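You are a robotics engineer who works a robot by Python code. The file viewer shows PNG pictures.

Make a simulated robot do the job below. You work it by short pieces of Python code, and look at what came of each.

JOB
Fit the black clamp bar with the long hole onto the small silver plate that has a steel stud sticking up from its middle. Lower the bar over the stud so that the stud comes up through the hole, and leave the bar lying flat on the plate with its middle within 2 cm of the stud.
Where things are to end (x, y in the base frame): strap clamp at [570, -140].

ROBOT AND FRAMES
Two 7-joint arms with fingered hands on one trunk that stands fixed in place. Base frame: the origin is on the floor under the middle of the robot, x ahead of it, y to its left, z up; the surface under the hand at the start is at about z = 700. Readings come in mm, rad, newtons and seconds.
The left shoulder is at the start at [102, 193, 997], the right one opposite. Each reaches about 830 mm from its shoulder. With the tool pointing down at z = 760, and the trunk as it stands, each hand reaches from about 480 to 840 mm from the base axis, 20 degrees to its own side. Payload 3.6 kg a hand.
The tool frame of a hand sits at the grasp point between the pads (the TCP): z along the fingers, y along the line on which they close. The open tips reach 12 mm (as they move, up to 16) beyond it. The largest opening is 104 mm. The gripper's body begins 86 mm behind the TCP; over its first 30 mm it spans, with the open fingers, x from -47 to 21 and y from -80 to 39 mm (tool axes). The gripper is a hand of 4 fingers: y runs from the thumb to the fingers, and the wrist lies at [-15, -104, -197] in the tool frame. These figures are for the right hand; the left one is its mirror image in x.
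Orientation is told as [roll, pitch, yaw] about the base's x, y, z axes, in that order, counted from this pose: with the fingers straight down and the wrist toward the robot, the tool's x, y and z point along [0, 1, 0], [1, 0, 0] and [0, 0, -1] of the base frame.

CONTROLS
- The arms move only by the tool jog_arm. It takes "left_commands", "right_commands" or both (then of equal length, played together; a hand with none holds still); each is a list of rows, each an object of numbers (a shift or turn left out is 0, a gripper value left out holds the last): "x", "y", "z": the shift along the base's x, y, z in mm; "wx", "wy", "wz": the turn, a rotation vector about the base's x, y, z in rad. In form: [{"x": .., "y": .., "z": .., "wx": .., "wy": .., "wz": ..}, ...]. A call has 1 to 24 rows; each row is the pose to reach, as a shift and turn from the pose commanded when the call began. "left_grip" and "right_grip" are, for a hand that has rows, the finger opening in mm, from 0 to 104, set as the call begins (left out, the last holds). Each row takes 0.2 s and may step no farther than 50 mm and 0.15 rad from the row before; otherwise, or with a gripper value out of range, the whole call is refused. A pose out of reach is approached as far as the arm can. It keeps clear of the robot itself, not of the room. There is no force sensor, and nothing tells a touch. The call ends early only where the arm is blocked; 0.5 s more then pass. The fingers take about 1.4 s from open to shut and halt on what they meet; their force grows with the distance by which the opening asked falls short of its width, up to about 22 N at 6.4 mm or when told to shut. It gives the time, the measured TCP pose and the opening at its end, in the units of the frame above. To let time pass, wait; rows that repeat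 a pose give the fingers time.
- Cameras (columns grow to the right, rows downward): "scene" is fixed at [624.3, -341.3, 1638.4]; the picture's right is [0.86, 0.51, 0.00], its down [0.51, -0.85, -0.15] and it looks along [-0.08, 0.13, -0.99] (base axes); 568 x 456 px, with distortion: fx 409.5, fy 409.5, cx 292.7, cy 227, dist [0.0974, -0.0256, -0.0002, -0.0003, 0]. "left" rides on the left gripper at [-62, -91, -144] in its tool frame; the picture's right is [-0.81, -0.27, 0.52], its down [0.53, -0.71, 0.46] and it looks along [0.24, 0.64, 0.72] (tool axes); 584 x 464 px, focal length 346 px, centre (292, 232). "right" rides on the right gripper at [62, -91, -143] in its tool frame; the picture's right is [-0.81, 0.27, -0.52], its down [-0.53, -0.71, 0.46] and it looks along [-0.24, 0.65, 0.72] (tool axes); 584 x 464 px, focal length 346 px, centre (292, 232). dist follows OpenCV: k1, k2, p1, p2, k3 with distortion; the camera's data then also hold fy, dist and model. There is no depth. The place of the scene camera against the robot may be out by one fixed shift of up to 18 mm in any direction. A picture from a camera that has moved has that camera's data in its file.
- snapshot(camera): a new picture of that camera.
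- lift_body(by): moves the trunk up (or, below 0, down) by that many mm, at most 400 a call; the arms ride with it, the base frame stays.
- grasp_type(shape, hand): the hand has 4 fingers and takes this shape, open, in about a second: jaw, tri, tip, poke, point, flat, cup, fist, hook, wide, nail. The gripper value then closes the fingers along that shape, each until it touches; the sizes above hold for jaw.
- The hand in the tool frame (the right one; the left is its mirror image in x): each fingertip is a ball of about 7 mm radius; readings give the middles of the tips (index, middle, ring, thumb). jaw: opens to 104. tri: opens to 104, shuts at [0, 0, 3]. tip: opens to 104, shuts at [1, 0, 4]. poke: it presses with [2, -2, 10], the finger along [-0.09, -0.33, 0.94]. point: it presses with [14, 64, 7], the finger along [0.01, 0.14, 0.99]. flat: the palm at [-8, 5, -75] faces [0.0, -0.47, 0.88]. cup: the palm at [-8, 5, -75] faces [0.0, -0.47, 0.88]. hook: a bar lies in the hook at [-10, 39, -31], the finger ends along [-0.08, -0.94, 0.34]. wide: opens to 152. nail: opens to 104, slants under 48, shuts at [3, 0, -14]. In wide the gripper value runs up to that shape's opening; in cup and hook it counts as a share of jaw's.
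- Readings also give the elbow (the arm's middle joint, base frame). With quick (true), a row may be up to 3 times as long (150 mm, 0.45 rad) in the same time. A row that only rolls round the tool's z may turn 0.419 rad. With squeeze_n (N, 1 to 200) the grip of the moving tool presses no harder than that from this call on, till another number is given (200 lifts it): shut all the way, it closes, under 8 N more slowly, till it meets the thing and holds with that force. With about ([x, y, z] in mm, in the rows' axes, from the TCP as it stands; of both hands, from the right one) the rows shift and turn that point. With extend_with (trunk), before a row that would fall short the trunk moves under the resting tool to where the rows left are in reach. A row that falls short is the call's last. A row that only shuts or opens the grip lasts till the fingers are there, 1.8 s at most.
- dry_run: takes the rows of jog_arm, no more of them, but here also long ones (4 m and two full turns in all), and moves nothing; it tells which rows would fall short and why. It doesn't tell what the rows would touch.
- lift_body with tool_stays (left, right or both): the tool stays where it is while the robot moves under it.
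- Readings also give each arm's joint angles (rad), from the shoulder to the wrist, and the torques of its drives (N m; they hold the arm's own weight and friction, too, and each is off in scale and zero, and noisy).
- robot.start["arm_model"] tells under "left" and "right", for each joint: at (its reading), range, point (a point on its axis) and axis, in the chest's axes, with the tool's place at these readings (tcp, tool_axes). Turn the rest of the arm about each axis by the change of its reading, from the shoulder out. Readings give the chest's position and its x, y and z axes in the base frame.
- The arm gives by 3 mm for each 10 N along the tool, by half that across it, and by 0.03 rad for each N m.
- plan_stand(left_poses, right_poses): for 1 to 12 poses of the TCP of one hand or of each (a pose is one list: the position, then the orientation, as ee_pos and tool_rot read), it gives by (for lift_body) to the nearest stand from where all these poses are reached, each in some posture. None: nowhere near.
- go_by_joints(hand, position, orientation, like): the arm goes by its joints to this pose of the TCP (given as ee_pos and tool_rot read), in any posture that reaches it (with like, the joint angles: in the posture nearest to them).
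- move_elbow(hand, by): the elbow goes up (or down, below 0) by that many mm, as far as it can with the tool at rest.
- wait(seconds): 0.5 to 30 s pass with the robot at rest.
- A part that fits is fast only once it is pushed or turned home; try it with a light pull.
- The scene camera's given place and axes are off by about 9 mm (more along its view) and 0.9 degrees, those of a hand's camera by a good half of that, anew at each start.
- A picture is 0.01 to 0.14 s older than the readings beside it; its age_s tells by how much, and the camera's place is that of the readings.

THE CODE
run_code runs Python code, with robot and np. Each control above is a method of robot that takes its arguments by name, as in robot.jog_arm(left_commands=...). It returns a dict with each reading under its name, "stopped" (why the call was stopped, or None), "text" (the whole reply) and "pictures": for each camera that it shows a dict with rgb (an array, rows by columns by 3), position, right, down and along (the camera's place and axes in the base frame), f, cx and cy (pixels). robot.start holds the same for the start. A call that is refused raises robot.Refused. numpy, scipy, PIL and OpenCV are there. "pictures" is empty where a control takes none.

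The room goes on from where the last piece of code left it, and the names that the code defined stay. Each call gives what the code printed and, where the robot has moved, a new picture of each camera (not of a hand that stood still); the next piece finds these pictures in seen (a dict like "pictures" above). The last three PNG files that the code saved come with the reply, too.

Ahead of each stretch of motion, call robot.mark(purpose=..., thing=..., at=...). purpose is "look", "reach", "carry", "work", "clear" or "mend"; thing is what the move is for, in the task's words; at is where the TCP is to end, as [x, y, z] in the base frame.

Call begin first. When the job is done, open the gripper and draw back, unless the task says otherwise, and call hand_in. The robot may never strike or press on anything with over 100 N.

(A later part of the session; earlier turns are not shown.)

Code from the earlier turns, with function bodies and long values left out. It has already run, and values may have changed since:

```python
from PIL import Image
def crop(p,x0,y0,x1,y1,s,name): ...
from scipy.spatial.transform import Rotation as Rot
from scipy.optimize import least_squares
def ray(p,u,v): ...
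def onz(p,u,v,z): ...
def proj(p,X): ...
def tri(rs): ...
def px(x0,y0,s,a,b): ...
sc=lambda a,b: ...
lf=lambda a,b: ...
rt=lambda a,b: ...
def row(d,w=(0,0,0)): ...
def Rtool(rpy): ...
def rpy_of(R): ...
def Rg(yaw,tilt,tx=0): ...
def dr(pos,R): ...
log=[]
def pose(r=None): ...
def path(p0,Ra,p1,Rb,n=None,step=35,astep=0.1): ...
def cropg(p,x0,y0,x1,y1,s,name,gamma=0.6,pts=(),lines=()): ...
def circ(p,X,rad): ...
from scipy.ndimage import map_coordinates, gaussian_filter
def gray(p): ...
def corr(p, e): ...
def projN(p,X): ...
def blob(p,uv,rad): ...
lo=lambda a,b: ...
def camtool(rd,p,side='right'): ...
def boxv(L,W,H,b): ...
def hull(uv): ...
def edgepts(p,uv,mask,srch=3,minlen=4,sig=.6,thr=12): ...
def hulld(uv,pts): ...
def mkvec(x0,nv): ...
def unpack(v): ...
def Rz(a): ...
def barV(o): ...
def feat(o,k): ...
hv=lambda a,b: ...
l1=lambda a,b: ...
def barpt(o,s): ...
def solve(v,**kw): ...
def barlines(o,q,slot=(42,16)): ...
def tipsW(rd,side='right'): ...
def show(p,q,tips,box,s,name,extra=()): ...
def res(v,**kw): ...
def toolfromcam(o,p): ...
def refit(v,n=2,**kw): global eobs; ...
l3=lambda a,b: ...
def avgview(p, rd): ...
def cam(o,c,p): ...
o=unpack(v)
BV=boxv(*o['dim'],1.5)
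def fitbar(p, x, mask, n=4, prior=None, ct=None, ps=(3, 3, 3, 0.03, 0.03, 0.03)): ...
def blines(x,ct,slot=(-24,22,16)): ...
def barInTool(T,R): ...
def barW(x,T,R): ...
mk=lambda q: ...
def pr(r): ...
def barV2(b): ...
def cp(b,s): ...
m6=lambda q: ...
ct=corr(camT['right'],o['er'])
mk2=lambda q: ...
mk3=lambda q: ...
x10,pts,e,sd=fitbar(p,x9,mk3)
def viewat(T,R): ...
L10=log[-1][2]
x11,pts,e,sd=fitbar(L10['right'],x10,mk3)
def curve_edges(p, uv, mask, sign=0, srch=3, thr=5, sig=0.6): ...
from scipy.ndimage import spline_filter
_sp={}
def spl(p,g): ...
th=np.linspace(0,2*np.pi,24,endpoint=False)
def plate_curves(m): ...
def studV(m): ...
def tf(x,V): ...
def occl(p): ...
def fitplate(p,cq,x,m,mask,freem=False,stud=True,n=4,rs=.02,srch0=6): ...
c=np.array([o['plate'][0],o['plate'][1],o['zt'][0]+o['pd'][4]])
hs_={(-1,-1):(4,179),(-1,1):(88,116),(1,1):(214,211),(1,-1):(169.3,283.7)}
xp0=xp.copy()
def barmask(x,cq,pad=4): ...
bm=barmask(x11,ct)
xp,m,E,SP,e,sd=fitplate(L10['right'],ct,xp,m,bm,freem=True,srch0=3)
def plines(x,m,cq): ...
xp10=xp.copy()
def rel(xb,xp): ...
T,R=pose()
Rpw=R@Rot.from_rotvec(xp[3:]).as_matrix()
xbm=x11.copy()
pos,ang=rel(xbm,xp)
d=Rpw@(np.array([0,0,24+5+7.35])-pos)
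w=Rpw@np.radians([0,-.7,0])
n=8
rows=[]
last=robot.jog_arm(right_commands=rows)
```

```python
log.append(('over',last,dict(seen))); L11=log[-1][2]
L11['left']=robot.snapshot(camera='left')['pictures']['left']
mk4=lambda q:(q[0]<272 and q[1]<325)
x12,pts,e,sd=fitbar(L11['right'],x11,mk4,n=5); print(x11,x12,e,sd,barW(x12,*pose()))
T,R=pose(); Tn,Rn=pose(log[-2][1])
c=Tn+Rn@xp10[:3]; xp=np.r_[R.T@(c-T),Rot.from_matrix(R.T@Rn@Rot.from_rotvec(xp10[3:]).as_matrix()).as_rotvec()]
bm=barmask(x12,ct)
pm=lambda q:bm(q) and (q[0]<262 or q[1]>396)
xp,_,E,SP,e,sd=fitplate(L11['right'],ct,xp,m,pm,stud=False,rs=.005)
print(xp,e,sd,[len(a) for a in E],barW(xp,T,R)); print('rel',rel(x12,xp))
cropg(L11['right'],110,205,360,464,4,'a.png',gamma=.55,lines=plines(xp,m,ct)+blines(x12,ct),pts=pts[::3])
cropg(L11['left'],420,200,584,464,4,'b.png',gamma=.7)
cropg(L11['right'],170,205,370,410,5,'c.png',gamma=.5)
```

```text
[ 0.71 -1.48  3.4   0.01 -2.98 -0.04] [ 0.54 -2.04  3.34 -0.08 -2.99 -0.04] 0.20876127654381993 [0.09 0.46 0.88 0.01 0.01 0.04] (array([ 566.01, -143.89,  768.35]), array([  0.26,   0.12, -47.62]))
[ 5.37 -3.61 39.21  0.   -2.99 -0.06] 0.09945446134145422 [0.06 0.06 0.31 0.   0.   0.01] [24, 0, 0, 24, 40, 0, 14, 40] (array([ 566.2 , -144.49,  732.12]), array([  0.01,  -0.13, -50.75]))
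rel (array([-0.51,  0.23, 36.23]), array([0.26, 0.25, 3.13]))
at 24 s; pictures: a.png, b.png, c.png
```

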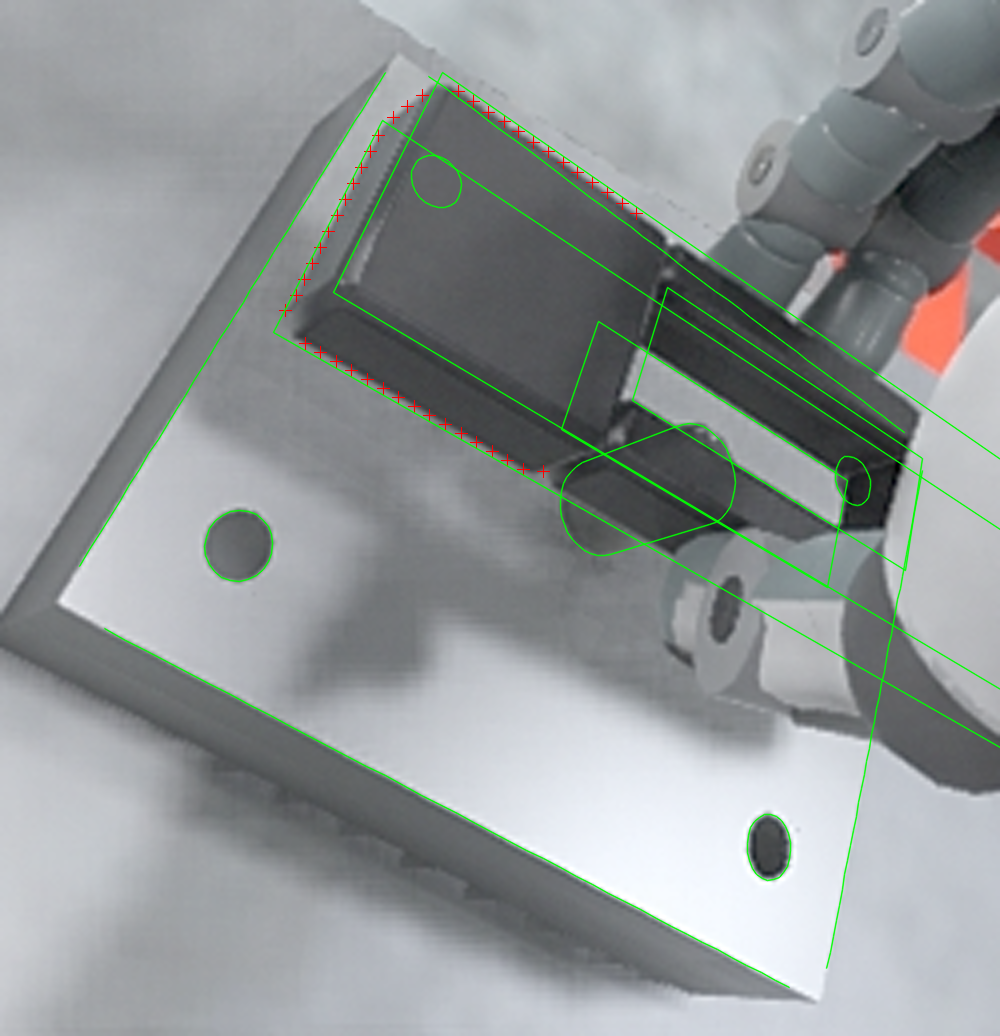

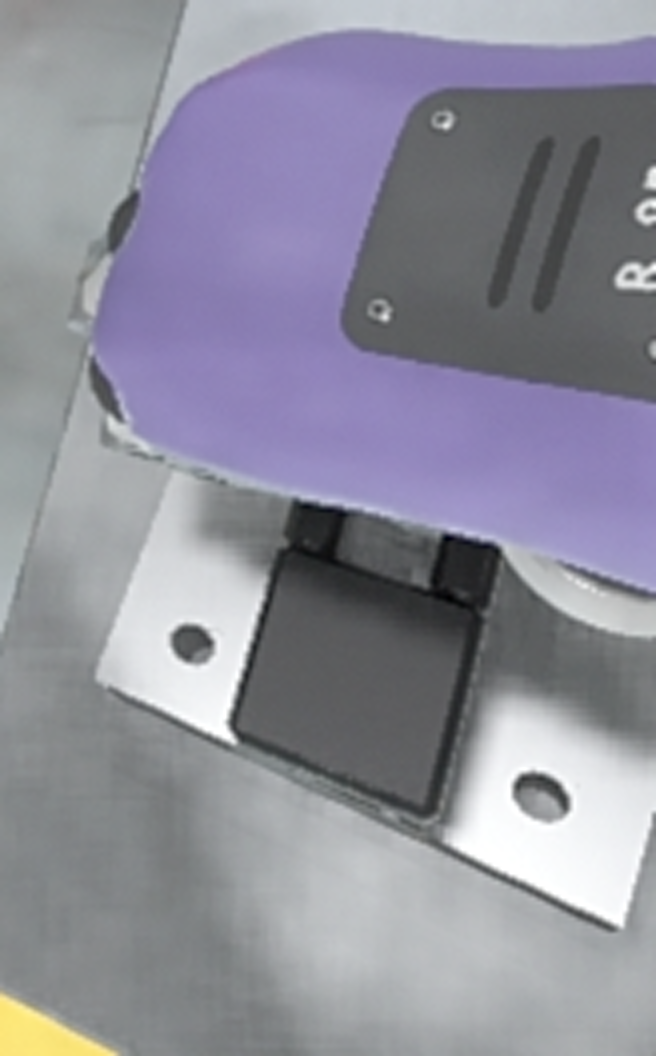

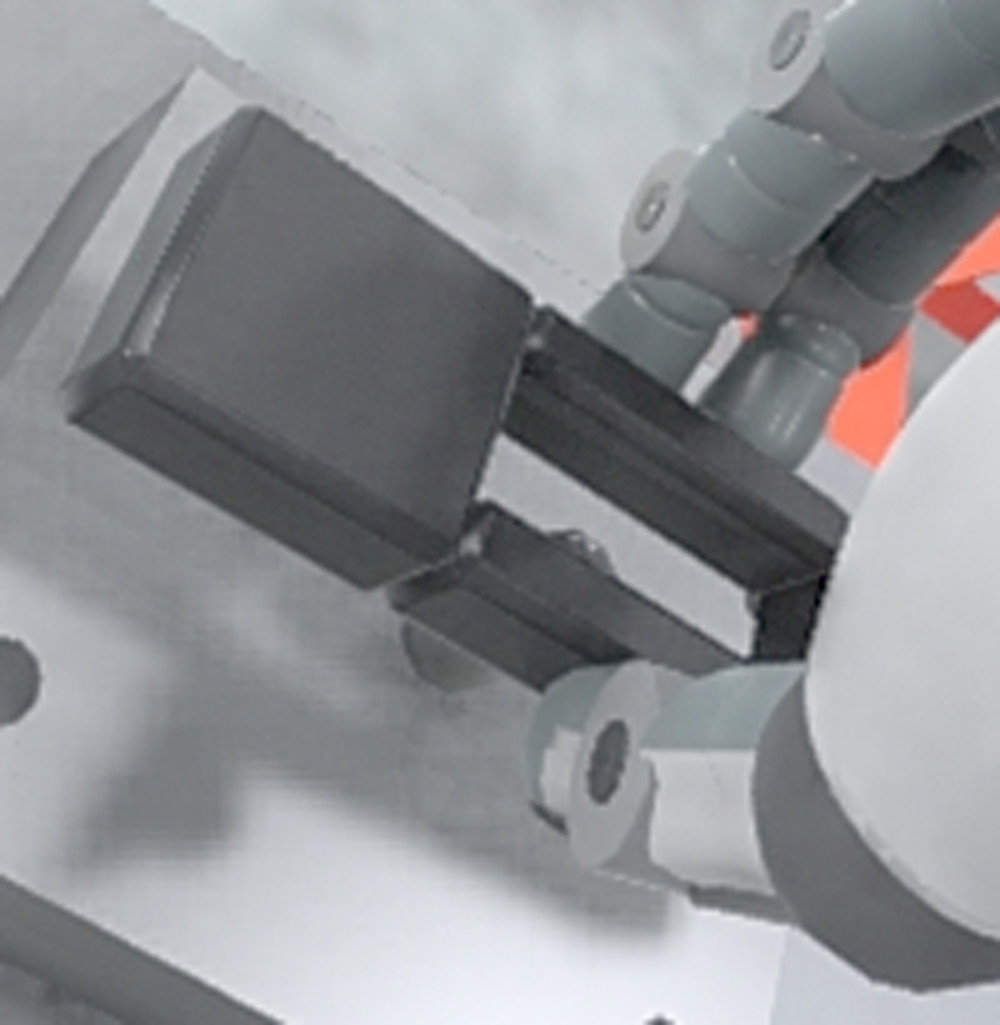

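```python
# work in the plate frame
def camInPlate(cq,xp):
    Rp=Rot.from_rotvec(xp[3:]).as_matrix(); q=dict(cq); q['position']=Rp.T@(cq['position']-xp[:3])
    for k in('right','down','along'): q[k]=Rp.T@cq[k]
    return q
cl10=corr(L10['left'],o['el']); cl11=corr(L11['left'],o['el'])
xw=np.r_[566.8,-144.6,731.8,0,0,np.radians(-50.72)]
xl,_,E,SP,e,sd=fitplate(L10['left'],cl10,xw,m,lambda q:not(q[0]>560 and q[1]<275),stud=True,rs=.005,srch0=4); print(xl,e,sd,[len(a) for a in E])
xl10=xl.copy()
lm=lambda q:q[1]>325 and not(474<q[0]<545 and q[1]<415)
xl,_,E,SP,e,sd=fitplate(L11['left'],cl11,xl,m,lm,stud=False,rs=.002,srch0=3); print(xl,e,sd,[len(a) for a in E])
qL=camInPlate(cl11,xl); qR=camInPlate(ct,xp); print(qL['position'],qR['position'])
pos,ang=rel(x12,xp); z=np.r_[pos,np.radians(ang)]
mR=lambda q:(q[0]<272 and q[1]<325) or (272<q[0]<287 and q[1]<276) or (329<q[0]<339 and q[1]<312) or (250<q[0]<277 and q[1]>320)
mL=lambda q:q[1]>330 and q[0]<505 and (q[1]<382)
def ib(z): return tf(z,BV)
for it in range(4):
    pR=edgepts(L11['right'],projN(qR,ib(z)),mR,srch=2,thr=8); pL=edgepts(L11['left'],projN(qL,ib(z)),mL,srch=3,thr=8)
    s=least_squares(lambda z:np.r_[hulld(projN(qR,ib(z)),pR)/.5,hulld(projN(qL,ib(z)),pL)/.5,z[3:5]/.02],z,x_scale='jac',loss='soft_l1'); z=s.x
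print(z[:3],np.degrees(z[3:]),np.sqrt(np.diag(np.linalg.inv(s.jac.T@s.jac))),len(pR),len(pL),np.std(s.fun)*.5)
I=np.zeros(6)
cropg(L11['left'],440,310,584,440,7,'a.png',gamma=.6,lines=plines(I,m,qL)+blines(z,qL),pts=pL[::2])
cropg(L11['right'],170,205,370,410,5,'b.png',gamma=.5,lines=plines(I,m,qR)+blines(z,qR),pts=pR[::3])
cropg(L11['left'],470,310,560,420,9,'c.png',gamma=.6)
```

```text
[ 565.64 -143.55  731.54    0.      0.     -0.89] 0.10083849415136886 [0.07 0.04 0.32 0.   0.   0.  ] [24, 24, 24, 0, 40, 40, 23, 3]
[ 565.72 -143.61  731.4     0.      0.     -0.89] 0.09837436900562915 [0.08 0.07 0.43 0.   0.   0.  ] [24, 24, 0, 0, 18, 13, 0, 3]
[-82.48 -30.16 336.06] [-91.27 -88.19 170.88]
[-0.31  0.73 35.36] [0.78 0.15 3.01] [0.07 0.25 0.44 0.02 0.01 0.  ] 171 35 0.305033883320881
at 24 s; pictures: a.png, b.png, c.png
```

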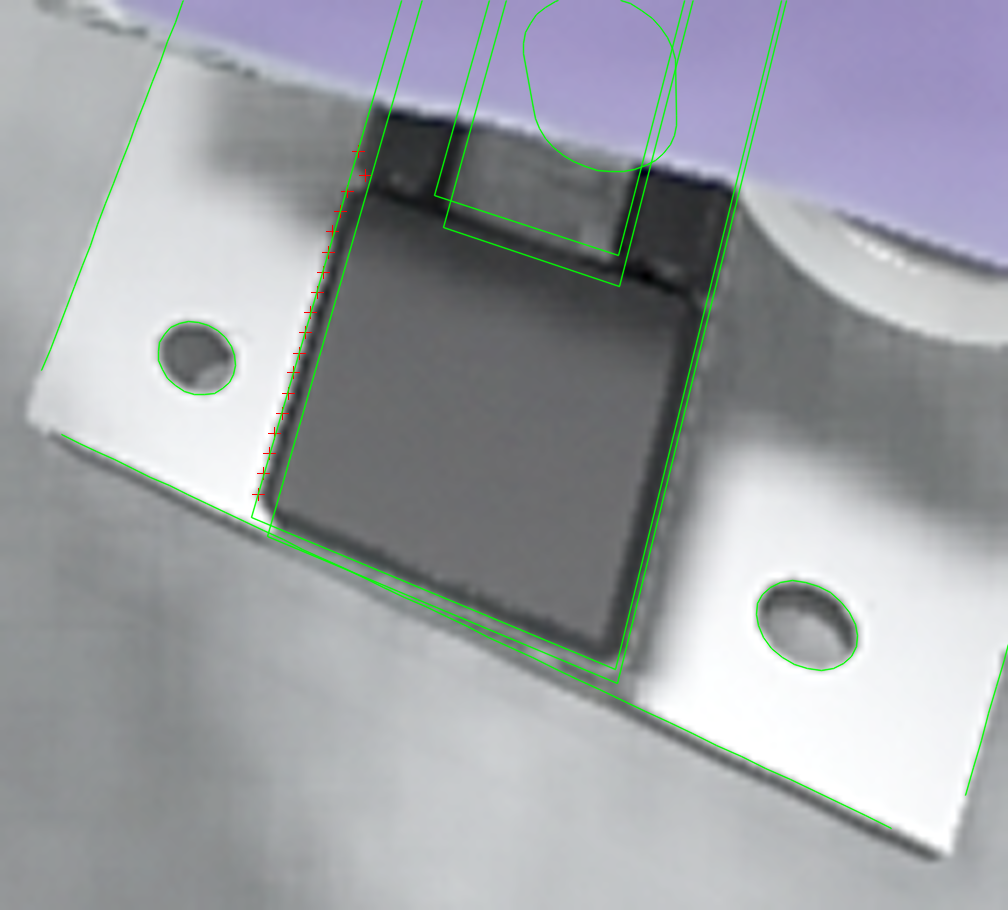

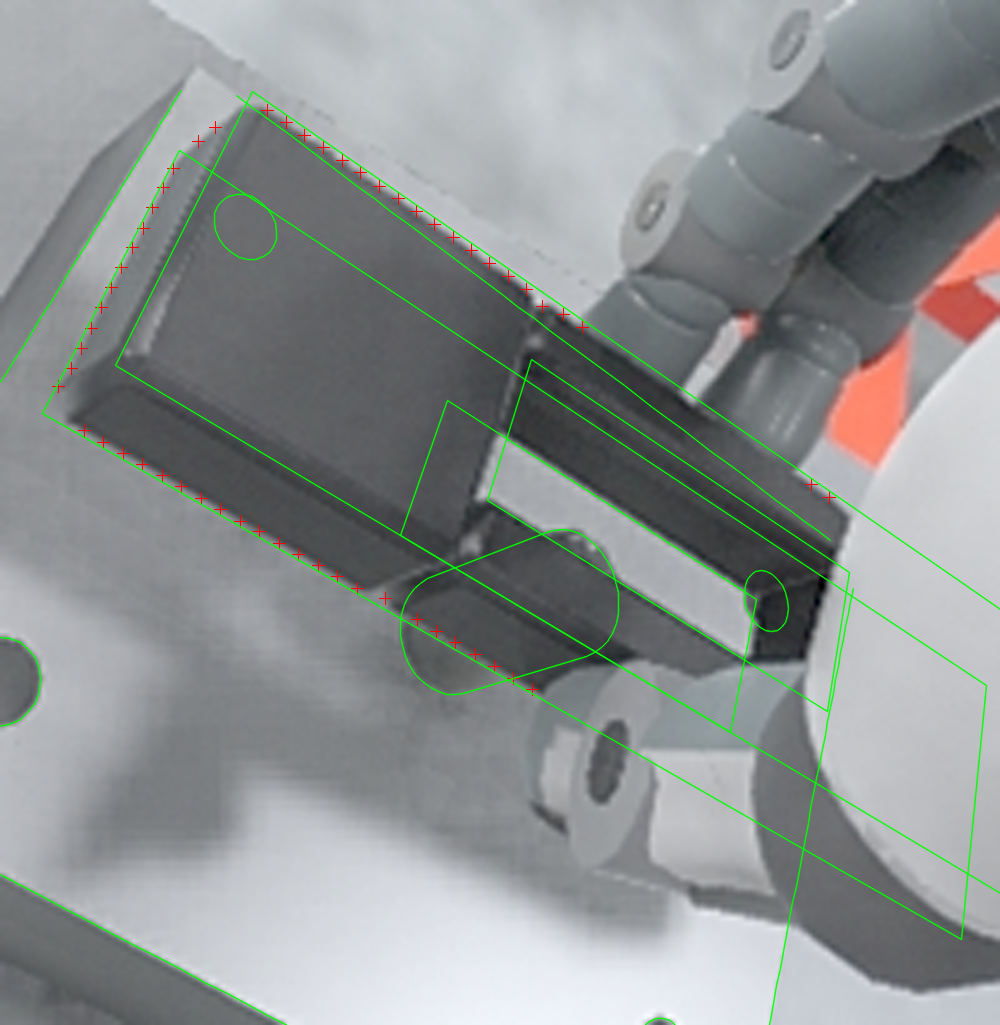

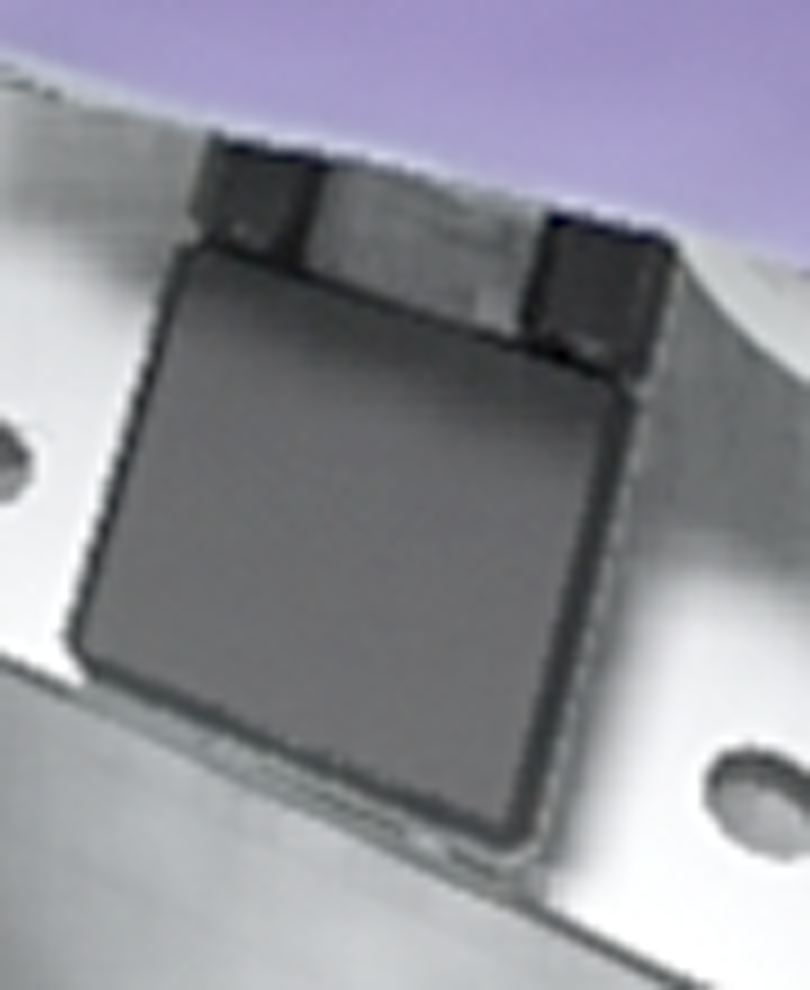

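```python
Rb_=Rot.from_rotvec(z[3:]).as_matrix(); H=o['dim'][2]
def prof(p,q,xs,zl,ys):
    g=gray(p); out=[]
    for xx in xs:
        uv=projN(q,tf(z,np.c_[0*ys+xx,ys,0*ys+zl])); out.append(map_coordinates(g,[uv[:,1],uv[:,0]],order=3))
    return np.mean(out,0)
ys=np.arange(-20,20,.05)
from scipy.signal import find_peaks
for xs,zl in ((np.arange(-21,-17.9,.5),0),(np.arange(-55,-30,1),0)):
    pf=prof(L11['left'],qL,xs,zl,ys); gr=np.gradient(gaussian_filter(pf,4),.05)
    k,_=find_peaks(np.abs(gr),height=5); print([(round(ys[i],2),round(gr[i])) for i in k])
    print(np.round(pf[::10]))
cb=Rb_.T@(qL['position']-z[:3]); print('left cam in bar frame',cb)
pf=prof(L11['right'],qR,np.r_[np.arange(-18,-12,1),np.arange(6,12,1)],0,np.arange(-30,30,.05)); gr=np.gradient(gaussian_filter(pf,4),.05)
k,_=find_peaks(np.abs(gr),height=8); print([(round(-30+.05*i,2),round(gr[i])) for i in k]); print(Rb_.T@(qR['position']-z[:3]))
```

```text
[(np.float64(-17.35), -6), (np.float64(-16.65), 15), (np.float64(-15.8), -64), (np.float64(-14.6), 7), (np.float64(-13.65), -6), (np.float64(-8.5), -11), (np.float64(-6.9), 46), (np.float64(-5.15), 8), (np.float64(-4.1), -8), (np.float64(0.65), 6), (np.float64(5.05), -9), (np.float64(6.15), -9), (np.float64(7.55), -33), (np.float64(9.6), 10), (np.float64(14.8), 10), (np.float64(16.4), 52)]
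[62. 60. 60. 63. 64. 65. 61. 70. 61. 27. 16. 19. 21. 18. 16. 16. 17. 18. 19. 18. 18. 19. 18. 13.  8.  7. 24. 47. 54. 54. 58. 60. 56. 55. 56. 56. 55.
 55. 56. 55. 55. 56. 59. 59. 58. 57. 58. 57. 58. 59. 55. 51. 48. 43. 39. 26. 11.  7. 10. 14. 19. 20. 18. 18. 18. 19. 18. 18. 17. 18. 24. 27. 36. 61.
 81. 81. 80. 80. 82. 83.]
[(np.float64(-18.75), -37), (np.float64(-17.9), -38), (np.float64(-16.6), 14), (np.float64(-15.7), -59), (np.float64(-13.9), 44), (np.float64(15.1), -48), (np.float64(16.45), 180), (np.float64(17.75), -15)]
[160. 146. 130. 111.  93.  74.  62.  68.  65.  33.  20.  21.  37.  59.  61.  60.  60.  60.  60.  60.  60.  60.  60.  60.  59.  59.  59.  59.  60.
  59.  59.  59.  59.  59.  59.  60.  60.  60.  60.  60.  60.  60.  60.  60.  59.  59.  59.  59.  59.  59.  59.  59.  59.  59.  59.  59.  59.  59.
  59.  59.  59.  59.  59.  59.  59.  59.  59.  60.  61.  61.  46.  22.  48. 134. 213. 226. 217. 215. 215. 215.]
left cam in bar frame [-84.36 -22.4  300.85]
[(np.float64(-29.65), -13), (np.float64(-27.6), 17), (np.float64(-19.05), 13), (np.float64(-18.2), -22), (np.float64(-16.45), -13), (np.float64(-8.9), -23), (np.float64(-4.5), -16), (np.float64(-3.5), 128), (np.float64(-2.5), -15), (np.float64(2.35), 11), (np.float64(3.45), -121), (np.float64(4.65), 8), (np.float64(10.85), -9), (np.float64(20.35), 52)]
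[-95.82 -82.14 136.44]
at 24 s; pictures: none, as the robot has not moved
```

```python
def measure(rd,pr_,pl_,xb,xp,xl,show=True):
    xb,pts,e,sd=fitbar(pr_,xb,mk4,n=4)
    bm=barmask(xb,ct); pm=lambda q:bm(q) and (q[0]<262 or q[1]>400)
    xp,_,E,SP,e1,sd=fitplate(pr_,ct,xp,m,pm,stud=False,rs=.005,srch0=5)
    cl=corr(pl_,o['el'])
    xl,_,E2,SP,e2,sd=fitplate(pl_,cl,xl,m,lm,stud=False,rs=.002,srch0=3)
    qL=camInPlate(cl,xl); qR=camInPlate(ct,xp)
    pos,ang=rel(xb,xp); z=np.r_[pos,np.radians(ang)]; print('right only',pos,ang,e,e1,e2,'in hand',xb)
    for it in range(4):
        pR=edgepts(pr_,projN(qR,ib(z)),mR,srch=2,thr=8); pL=edgepts(pl_,projN(qL,ib(z)),mL,srch=3,thr=8)
        s=least_squares(lambda z:np.r_[hulld(projN(qR,ib(z)),pR)/.5,hulld(projN(qL,ib(z)),pL)/.5,z[3:5]/.02],z,x_scale='jac',loss='soft_l1'); z=s.x
    print('joint',z[:3],np.degrees(z[3:]),len(pR),len(pL))
    ys=np.arange(-20,20,.05); g=gray(pl_)
    for xs in (np.arange(-21,-18.9,.5),np.arange(-55,-30,1)):
        pf=np.mean([map_coordinates(g,projN(qL,tf(z,np.c_[0*ys+xx,ys,0*ys])).T[::-1],order=3) for xx in xs],0)
        gr=np.gradient(gaussian_filter(pf,4),.05); k,_=find_peaks(np.abs(gr),height=22); print([(round(float(ys[i]),2),round(gr[i])) for i in k])
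    if show:
        cropg(pl_,440,310,584,440,7,'a.png',gamma=.6,lines=plines(I,m,qL)+blines(z,qL))
        cropg(pr_,170,205,370,410,5,'b.png',gamma=.5,lines=plines(I,m,qR)+blines(z,qR))
        cropg(pr_,170,205,370,410,5,'c.png',gamma=.5)
    return xb,xp,xl,z
Rpl=Rz(np.radians(-50.72))
d=Rpl@np.array([0,-.9,-2.8])
def shiftplate(xp,d):
    R=pose()[1]; y=xp.copy(); y[:3]-=R.T@d; return y
last=robot.jog_arm(right_commands=[row(d*[1,1,.6]),row(d)]); pr(last)
pR_=robot.snapshot(camera='right')['pictures']['right']; pL_=robot.snapshot(camera='left')['pictures']['left']
x13,xp,xl,z=measure(last,pR_,pL_,x12,shiftplate(xp,d),xl)
```

```text
{'stopped': None, 'right_ee_pos': [567.4, -143.6, 767.8], 'right_tool_rot': [-0.148, -0.037, 0.691], 'right_gripper_width': 22.6, 'right_shape': 'tri', 'right_fingertips': [[9.2, 20.3, 3.7], [-7.7, 20.5, 4.3], [-25.1, -3.5, -65.7], [-1.6, -21.2, 3.8]], 'right_joint angles': [0.244, 2.25, 0.862, 2.096, 1.749, -0.82, 0.382], 'right_joint torques': [10.98, 3.6, 6.35, -3.41, -0.22, 0.94, 0.14], 'right_elbow': [284.2, -424.0, 986.0], "right joints allow a turn about the tool's z of": [1.396, -1.745]}
right only [-0.51 -0.79 33.33] [ 0.72 -0.1   2.2 ] 0.20176096970532006 0.09953341514897002 0.10026423765299652 in hand [ 0.84 -2.27  3.04 -0.05 -2.99 -0.03]
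joint [-0.3  -0.18 32.18] [1.35 0.08 2.15] 173 36
[(-15.8, -60), (-7.0, 56), (7.55, -37), (16.3, 44)]
[(-18.7, -41), (-17.55, -43), (-15.7, -52), (-13.95, 49), (15.05, -53), (16.4, 196)]
at 25 s; pictures: scene, right, a.png, b.png, c.png
```

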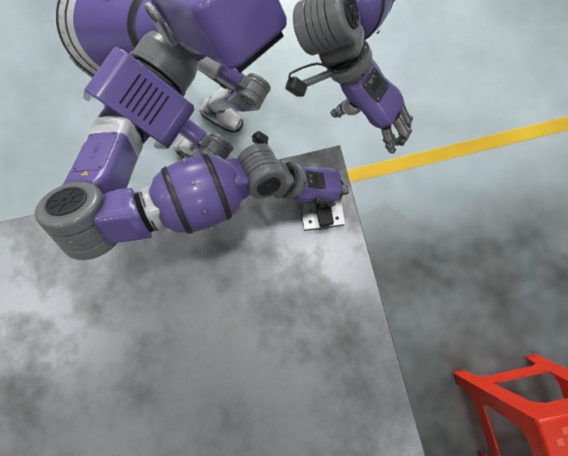

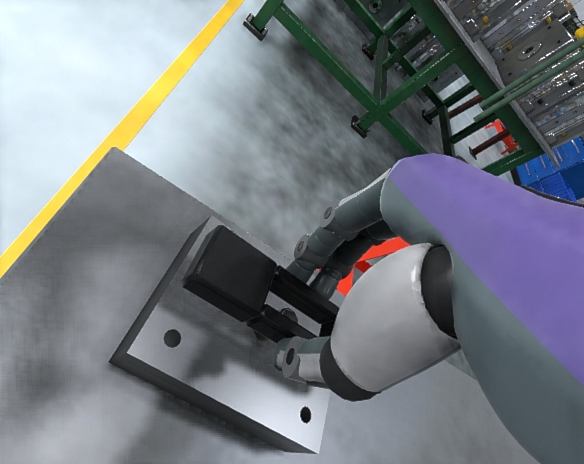

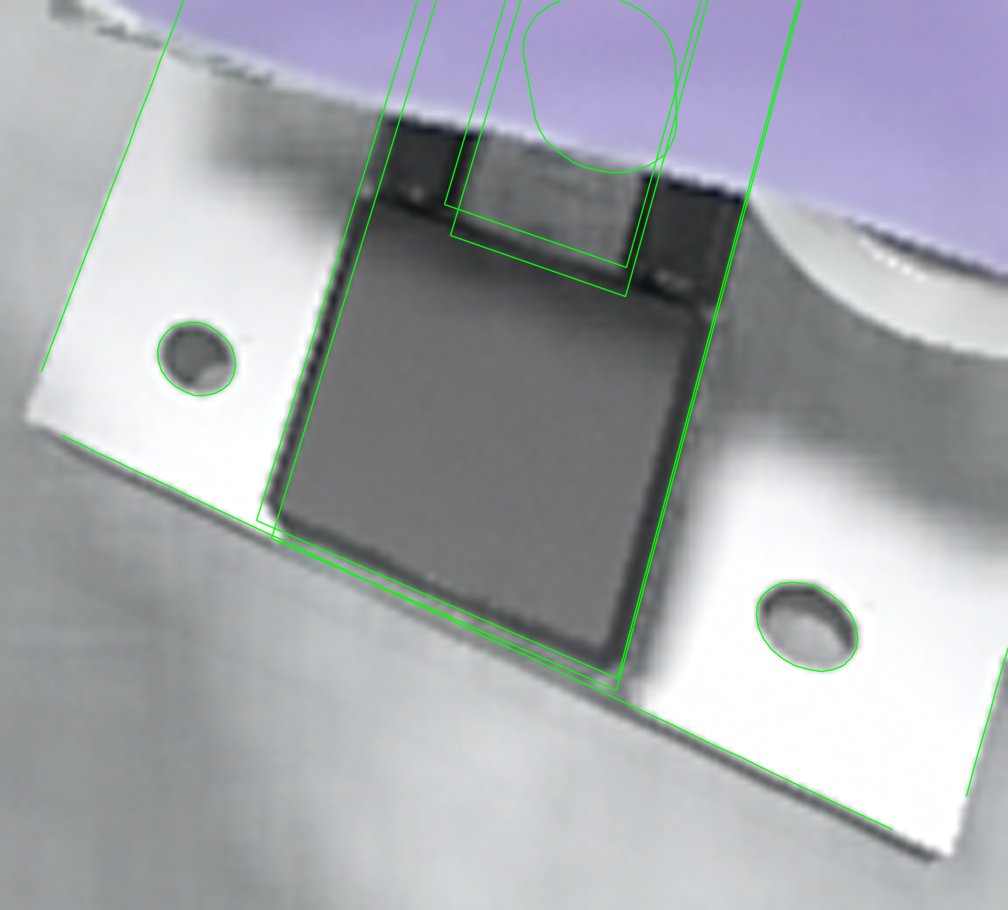

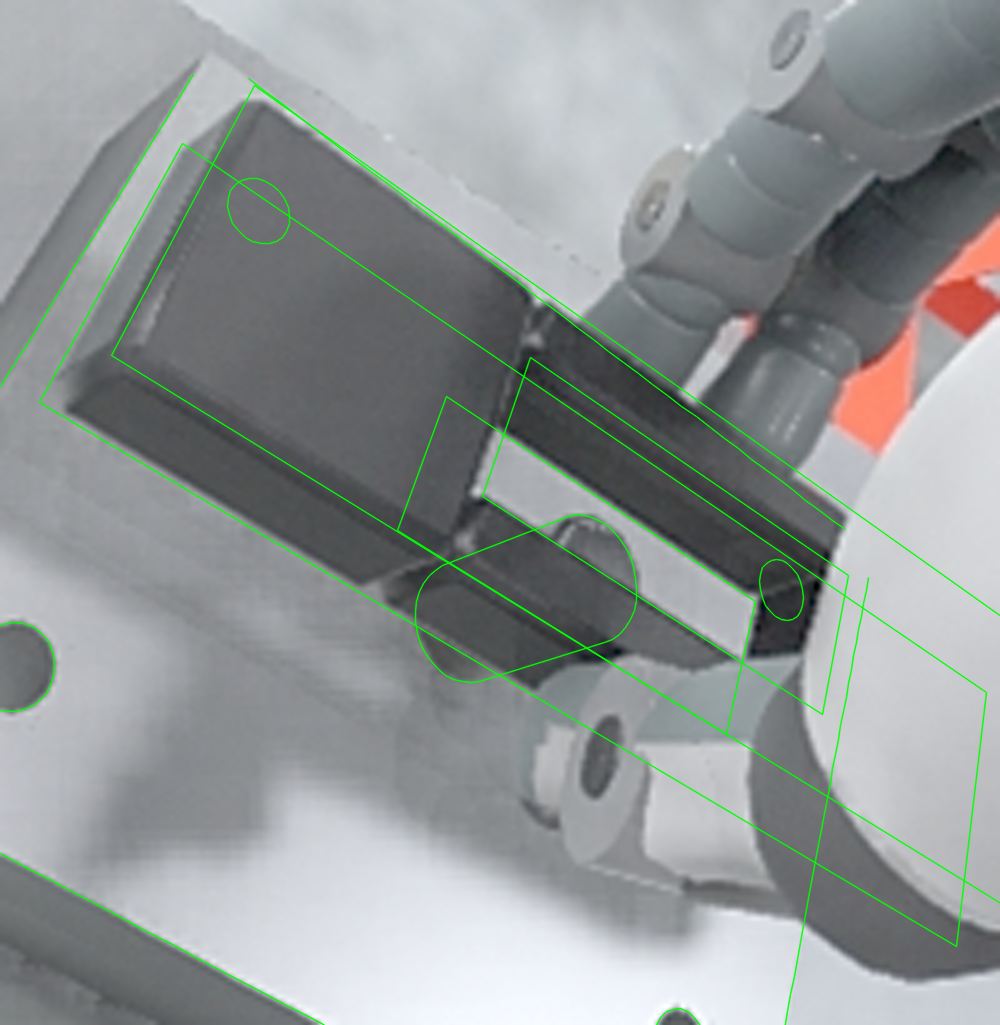

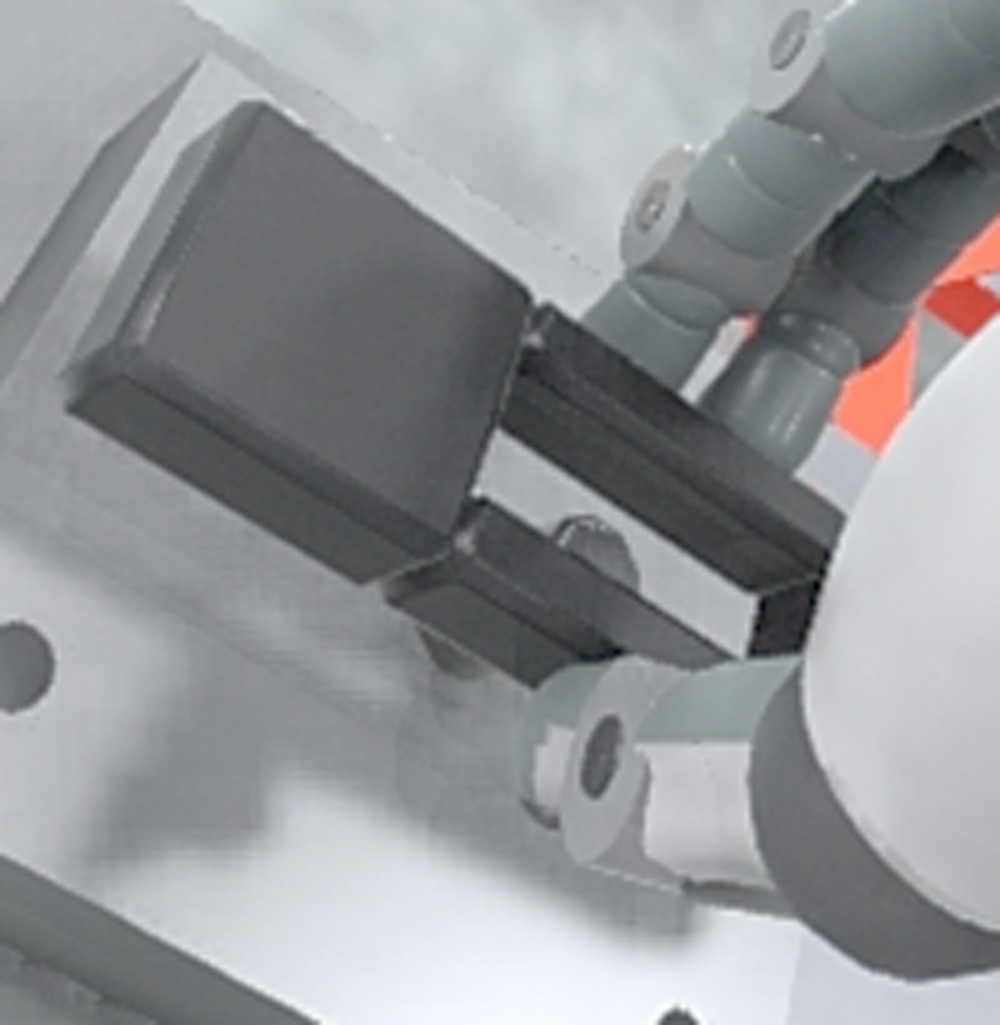

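```python
d=np.array([0,0,-7.])
last=robot.jog_arm(right_commands=[row(d*s) for s in(.25,.6,1)]); pr(last)
pR_=robot.snapshot(camera='right')['pictures']['right']; pL_=robot.snapshot(camera='left')['pictures']['left']
x14,xp,xl,z=measure(last,pR_,pL_,x13,shiftplate(xp,d),xl)
```

```text
{'stopped': None, 'right_ee_pos': [566.8, -144.4, 761.9], 'right_tool_rot': [-0.149, -0.039, 0.692], 'right_gripper_width': 22.7, 'right_shape': 'tri', 'right_fingertips': [[9.2, 20.3, 3.7], [-7.7, 20.5, 4.3], [-25.1, -3.5, -65.7], [-0.2, -20.4, 4.5]], 'right_joint angles': [0.237, 2.244, 0.853, 2.107, 1.728, -0.808, 0.394], 'right_joint torques': [11.46, 3.96, 5.78, -2.97, -0.19, 0.62, 0.17], 'right_elbow': [281.6, -421.9, 983.7], "right joints allow a turn about the tool's z of": [1.396, -1.745]}
right only [-0.17 -0.72 27.66] [ 0.95 -0.    1.4 ] 0.10417855207056068 0.09773200902023466 0.0981189943934906 in hand [ 1.14 -2.19  3.18 -0.03 -2.99 -0.03]
joint [ 0.03 -0.16 26.63] [1.65 0.08 1.33] 171 36
[(-15.75, -54), (-6.9, 50), (7.6, -48), (16.3, 41)]
[(-19.15, -37), (-17.45, -52), (-15.75, -53), (-14.0, 49), (15.0, -54), (16.35, 194)]
at 26 s; pictures: scene, right, a.png, b.png, c.png
```

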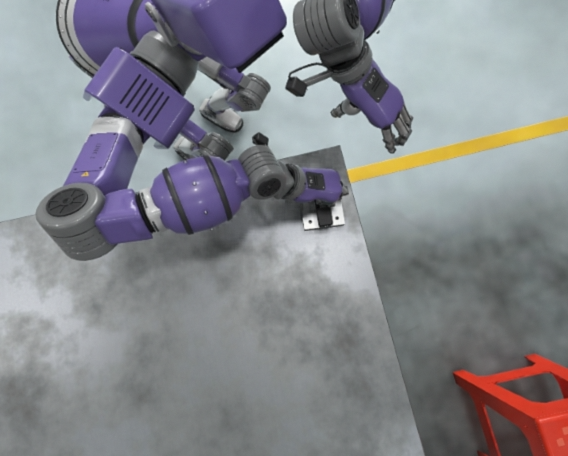

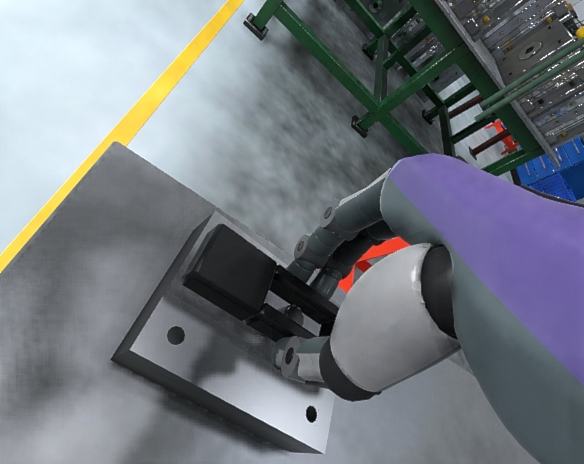

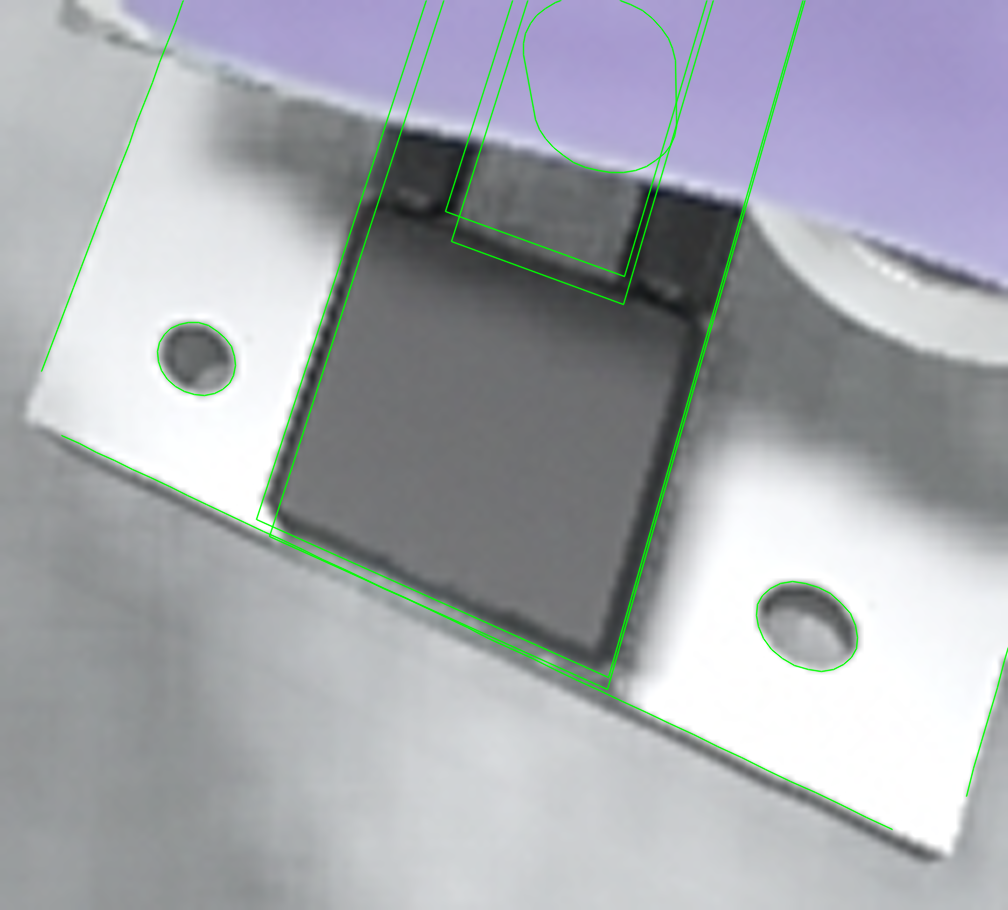

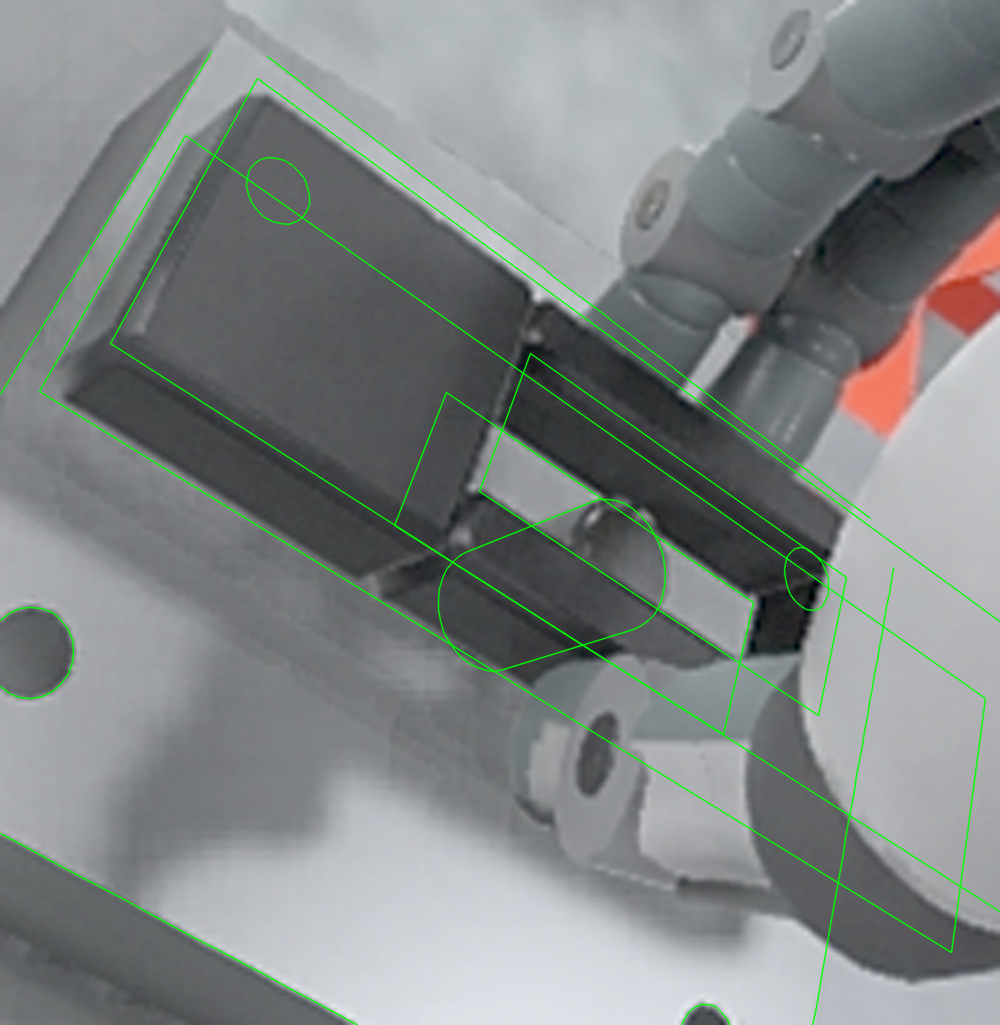

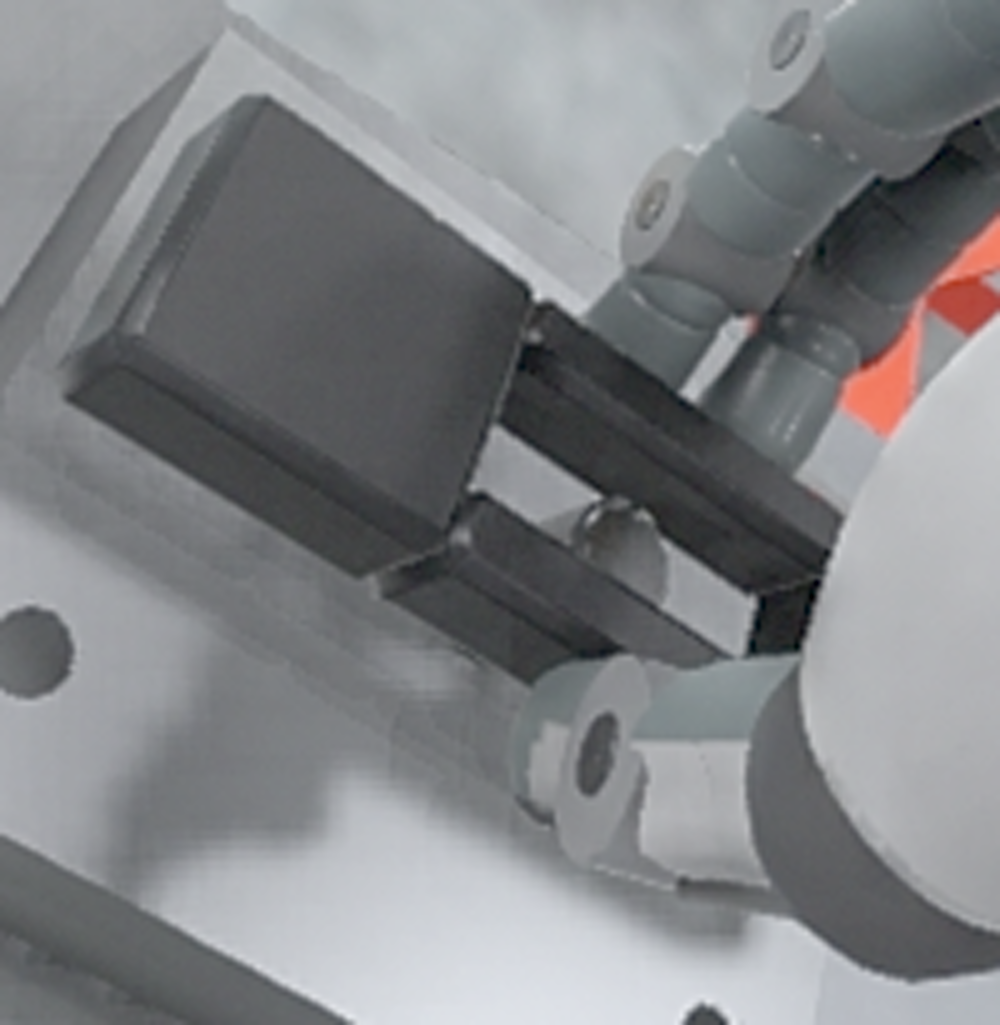

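```python
d=np.array([0,0,-19.6])
last=robot.jog_arm(right_commands=[row(d*s) for s in(.15,.4,.65,.85,.96,1)]); pr(last)
pR_=robot.snapshot(camera='right')['pictures']['right']; pL_=robot.snapshot(camera='left')['pictures']['left']
x15,xp,xl,z=measure(last,pR_,pL_,x14,shiftplate(xp,d),xl)
```

```text
{'stopped': None, 'right_ee_pos': [567.7, -142.9, 744.2], 'right_tool_rot': [-0.15, -0.036, 0.692], 'right_gripper_width': 22.8, 'right_shape': 'tri', 'right_fingertips': [[9.2, 20.3, 3.7], [-7.7, 20.5, 4.3], [-25.1, -3.5, -65.7], [0.4, -19.4, 3.9]], 'right_joint angles': [0.213, 2.243, 0.824, 2.131, 1.665, -0.771, 0.435], 'right_joint torques': [10.53, 3.68, 5.07, -1.73, -0.15, 0.43, 0.14], 'right_elbow': [287.7, -424.1, 982.9], "right joints allow a turn about the tool's z of": [1.571, -1.92]}
right only [ 0.66 -0.41  9.05] [ 1.55 -0.62  0.7 ] 0.15594691100260455 0.10057857798910841 0.09890160874905456 in hand [ 1.03 -2.23  2.9  -0.01 -3.   -0.02]
joint [0.87 0.2  7.85] [ 2.07 -0.28  0.73] 154 35
[(-16.5, 23), (-15.65, -35), (7.55, -35), (16.3, 30)]
[(-16.1, -168), (-14.0, 46), (14.9, -52), (16.3, 192)]
at 28 s; pictures: scene, right, a.png, b.png, c.png
```

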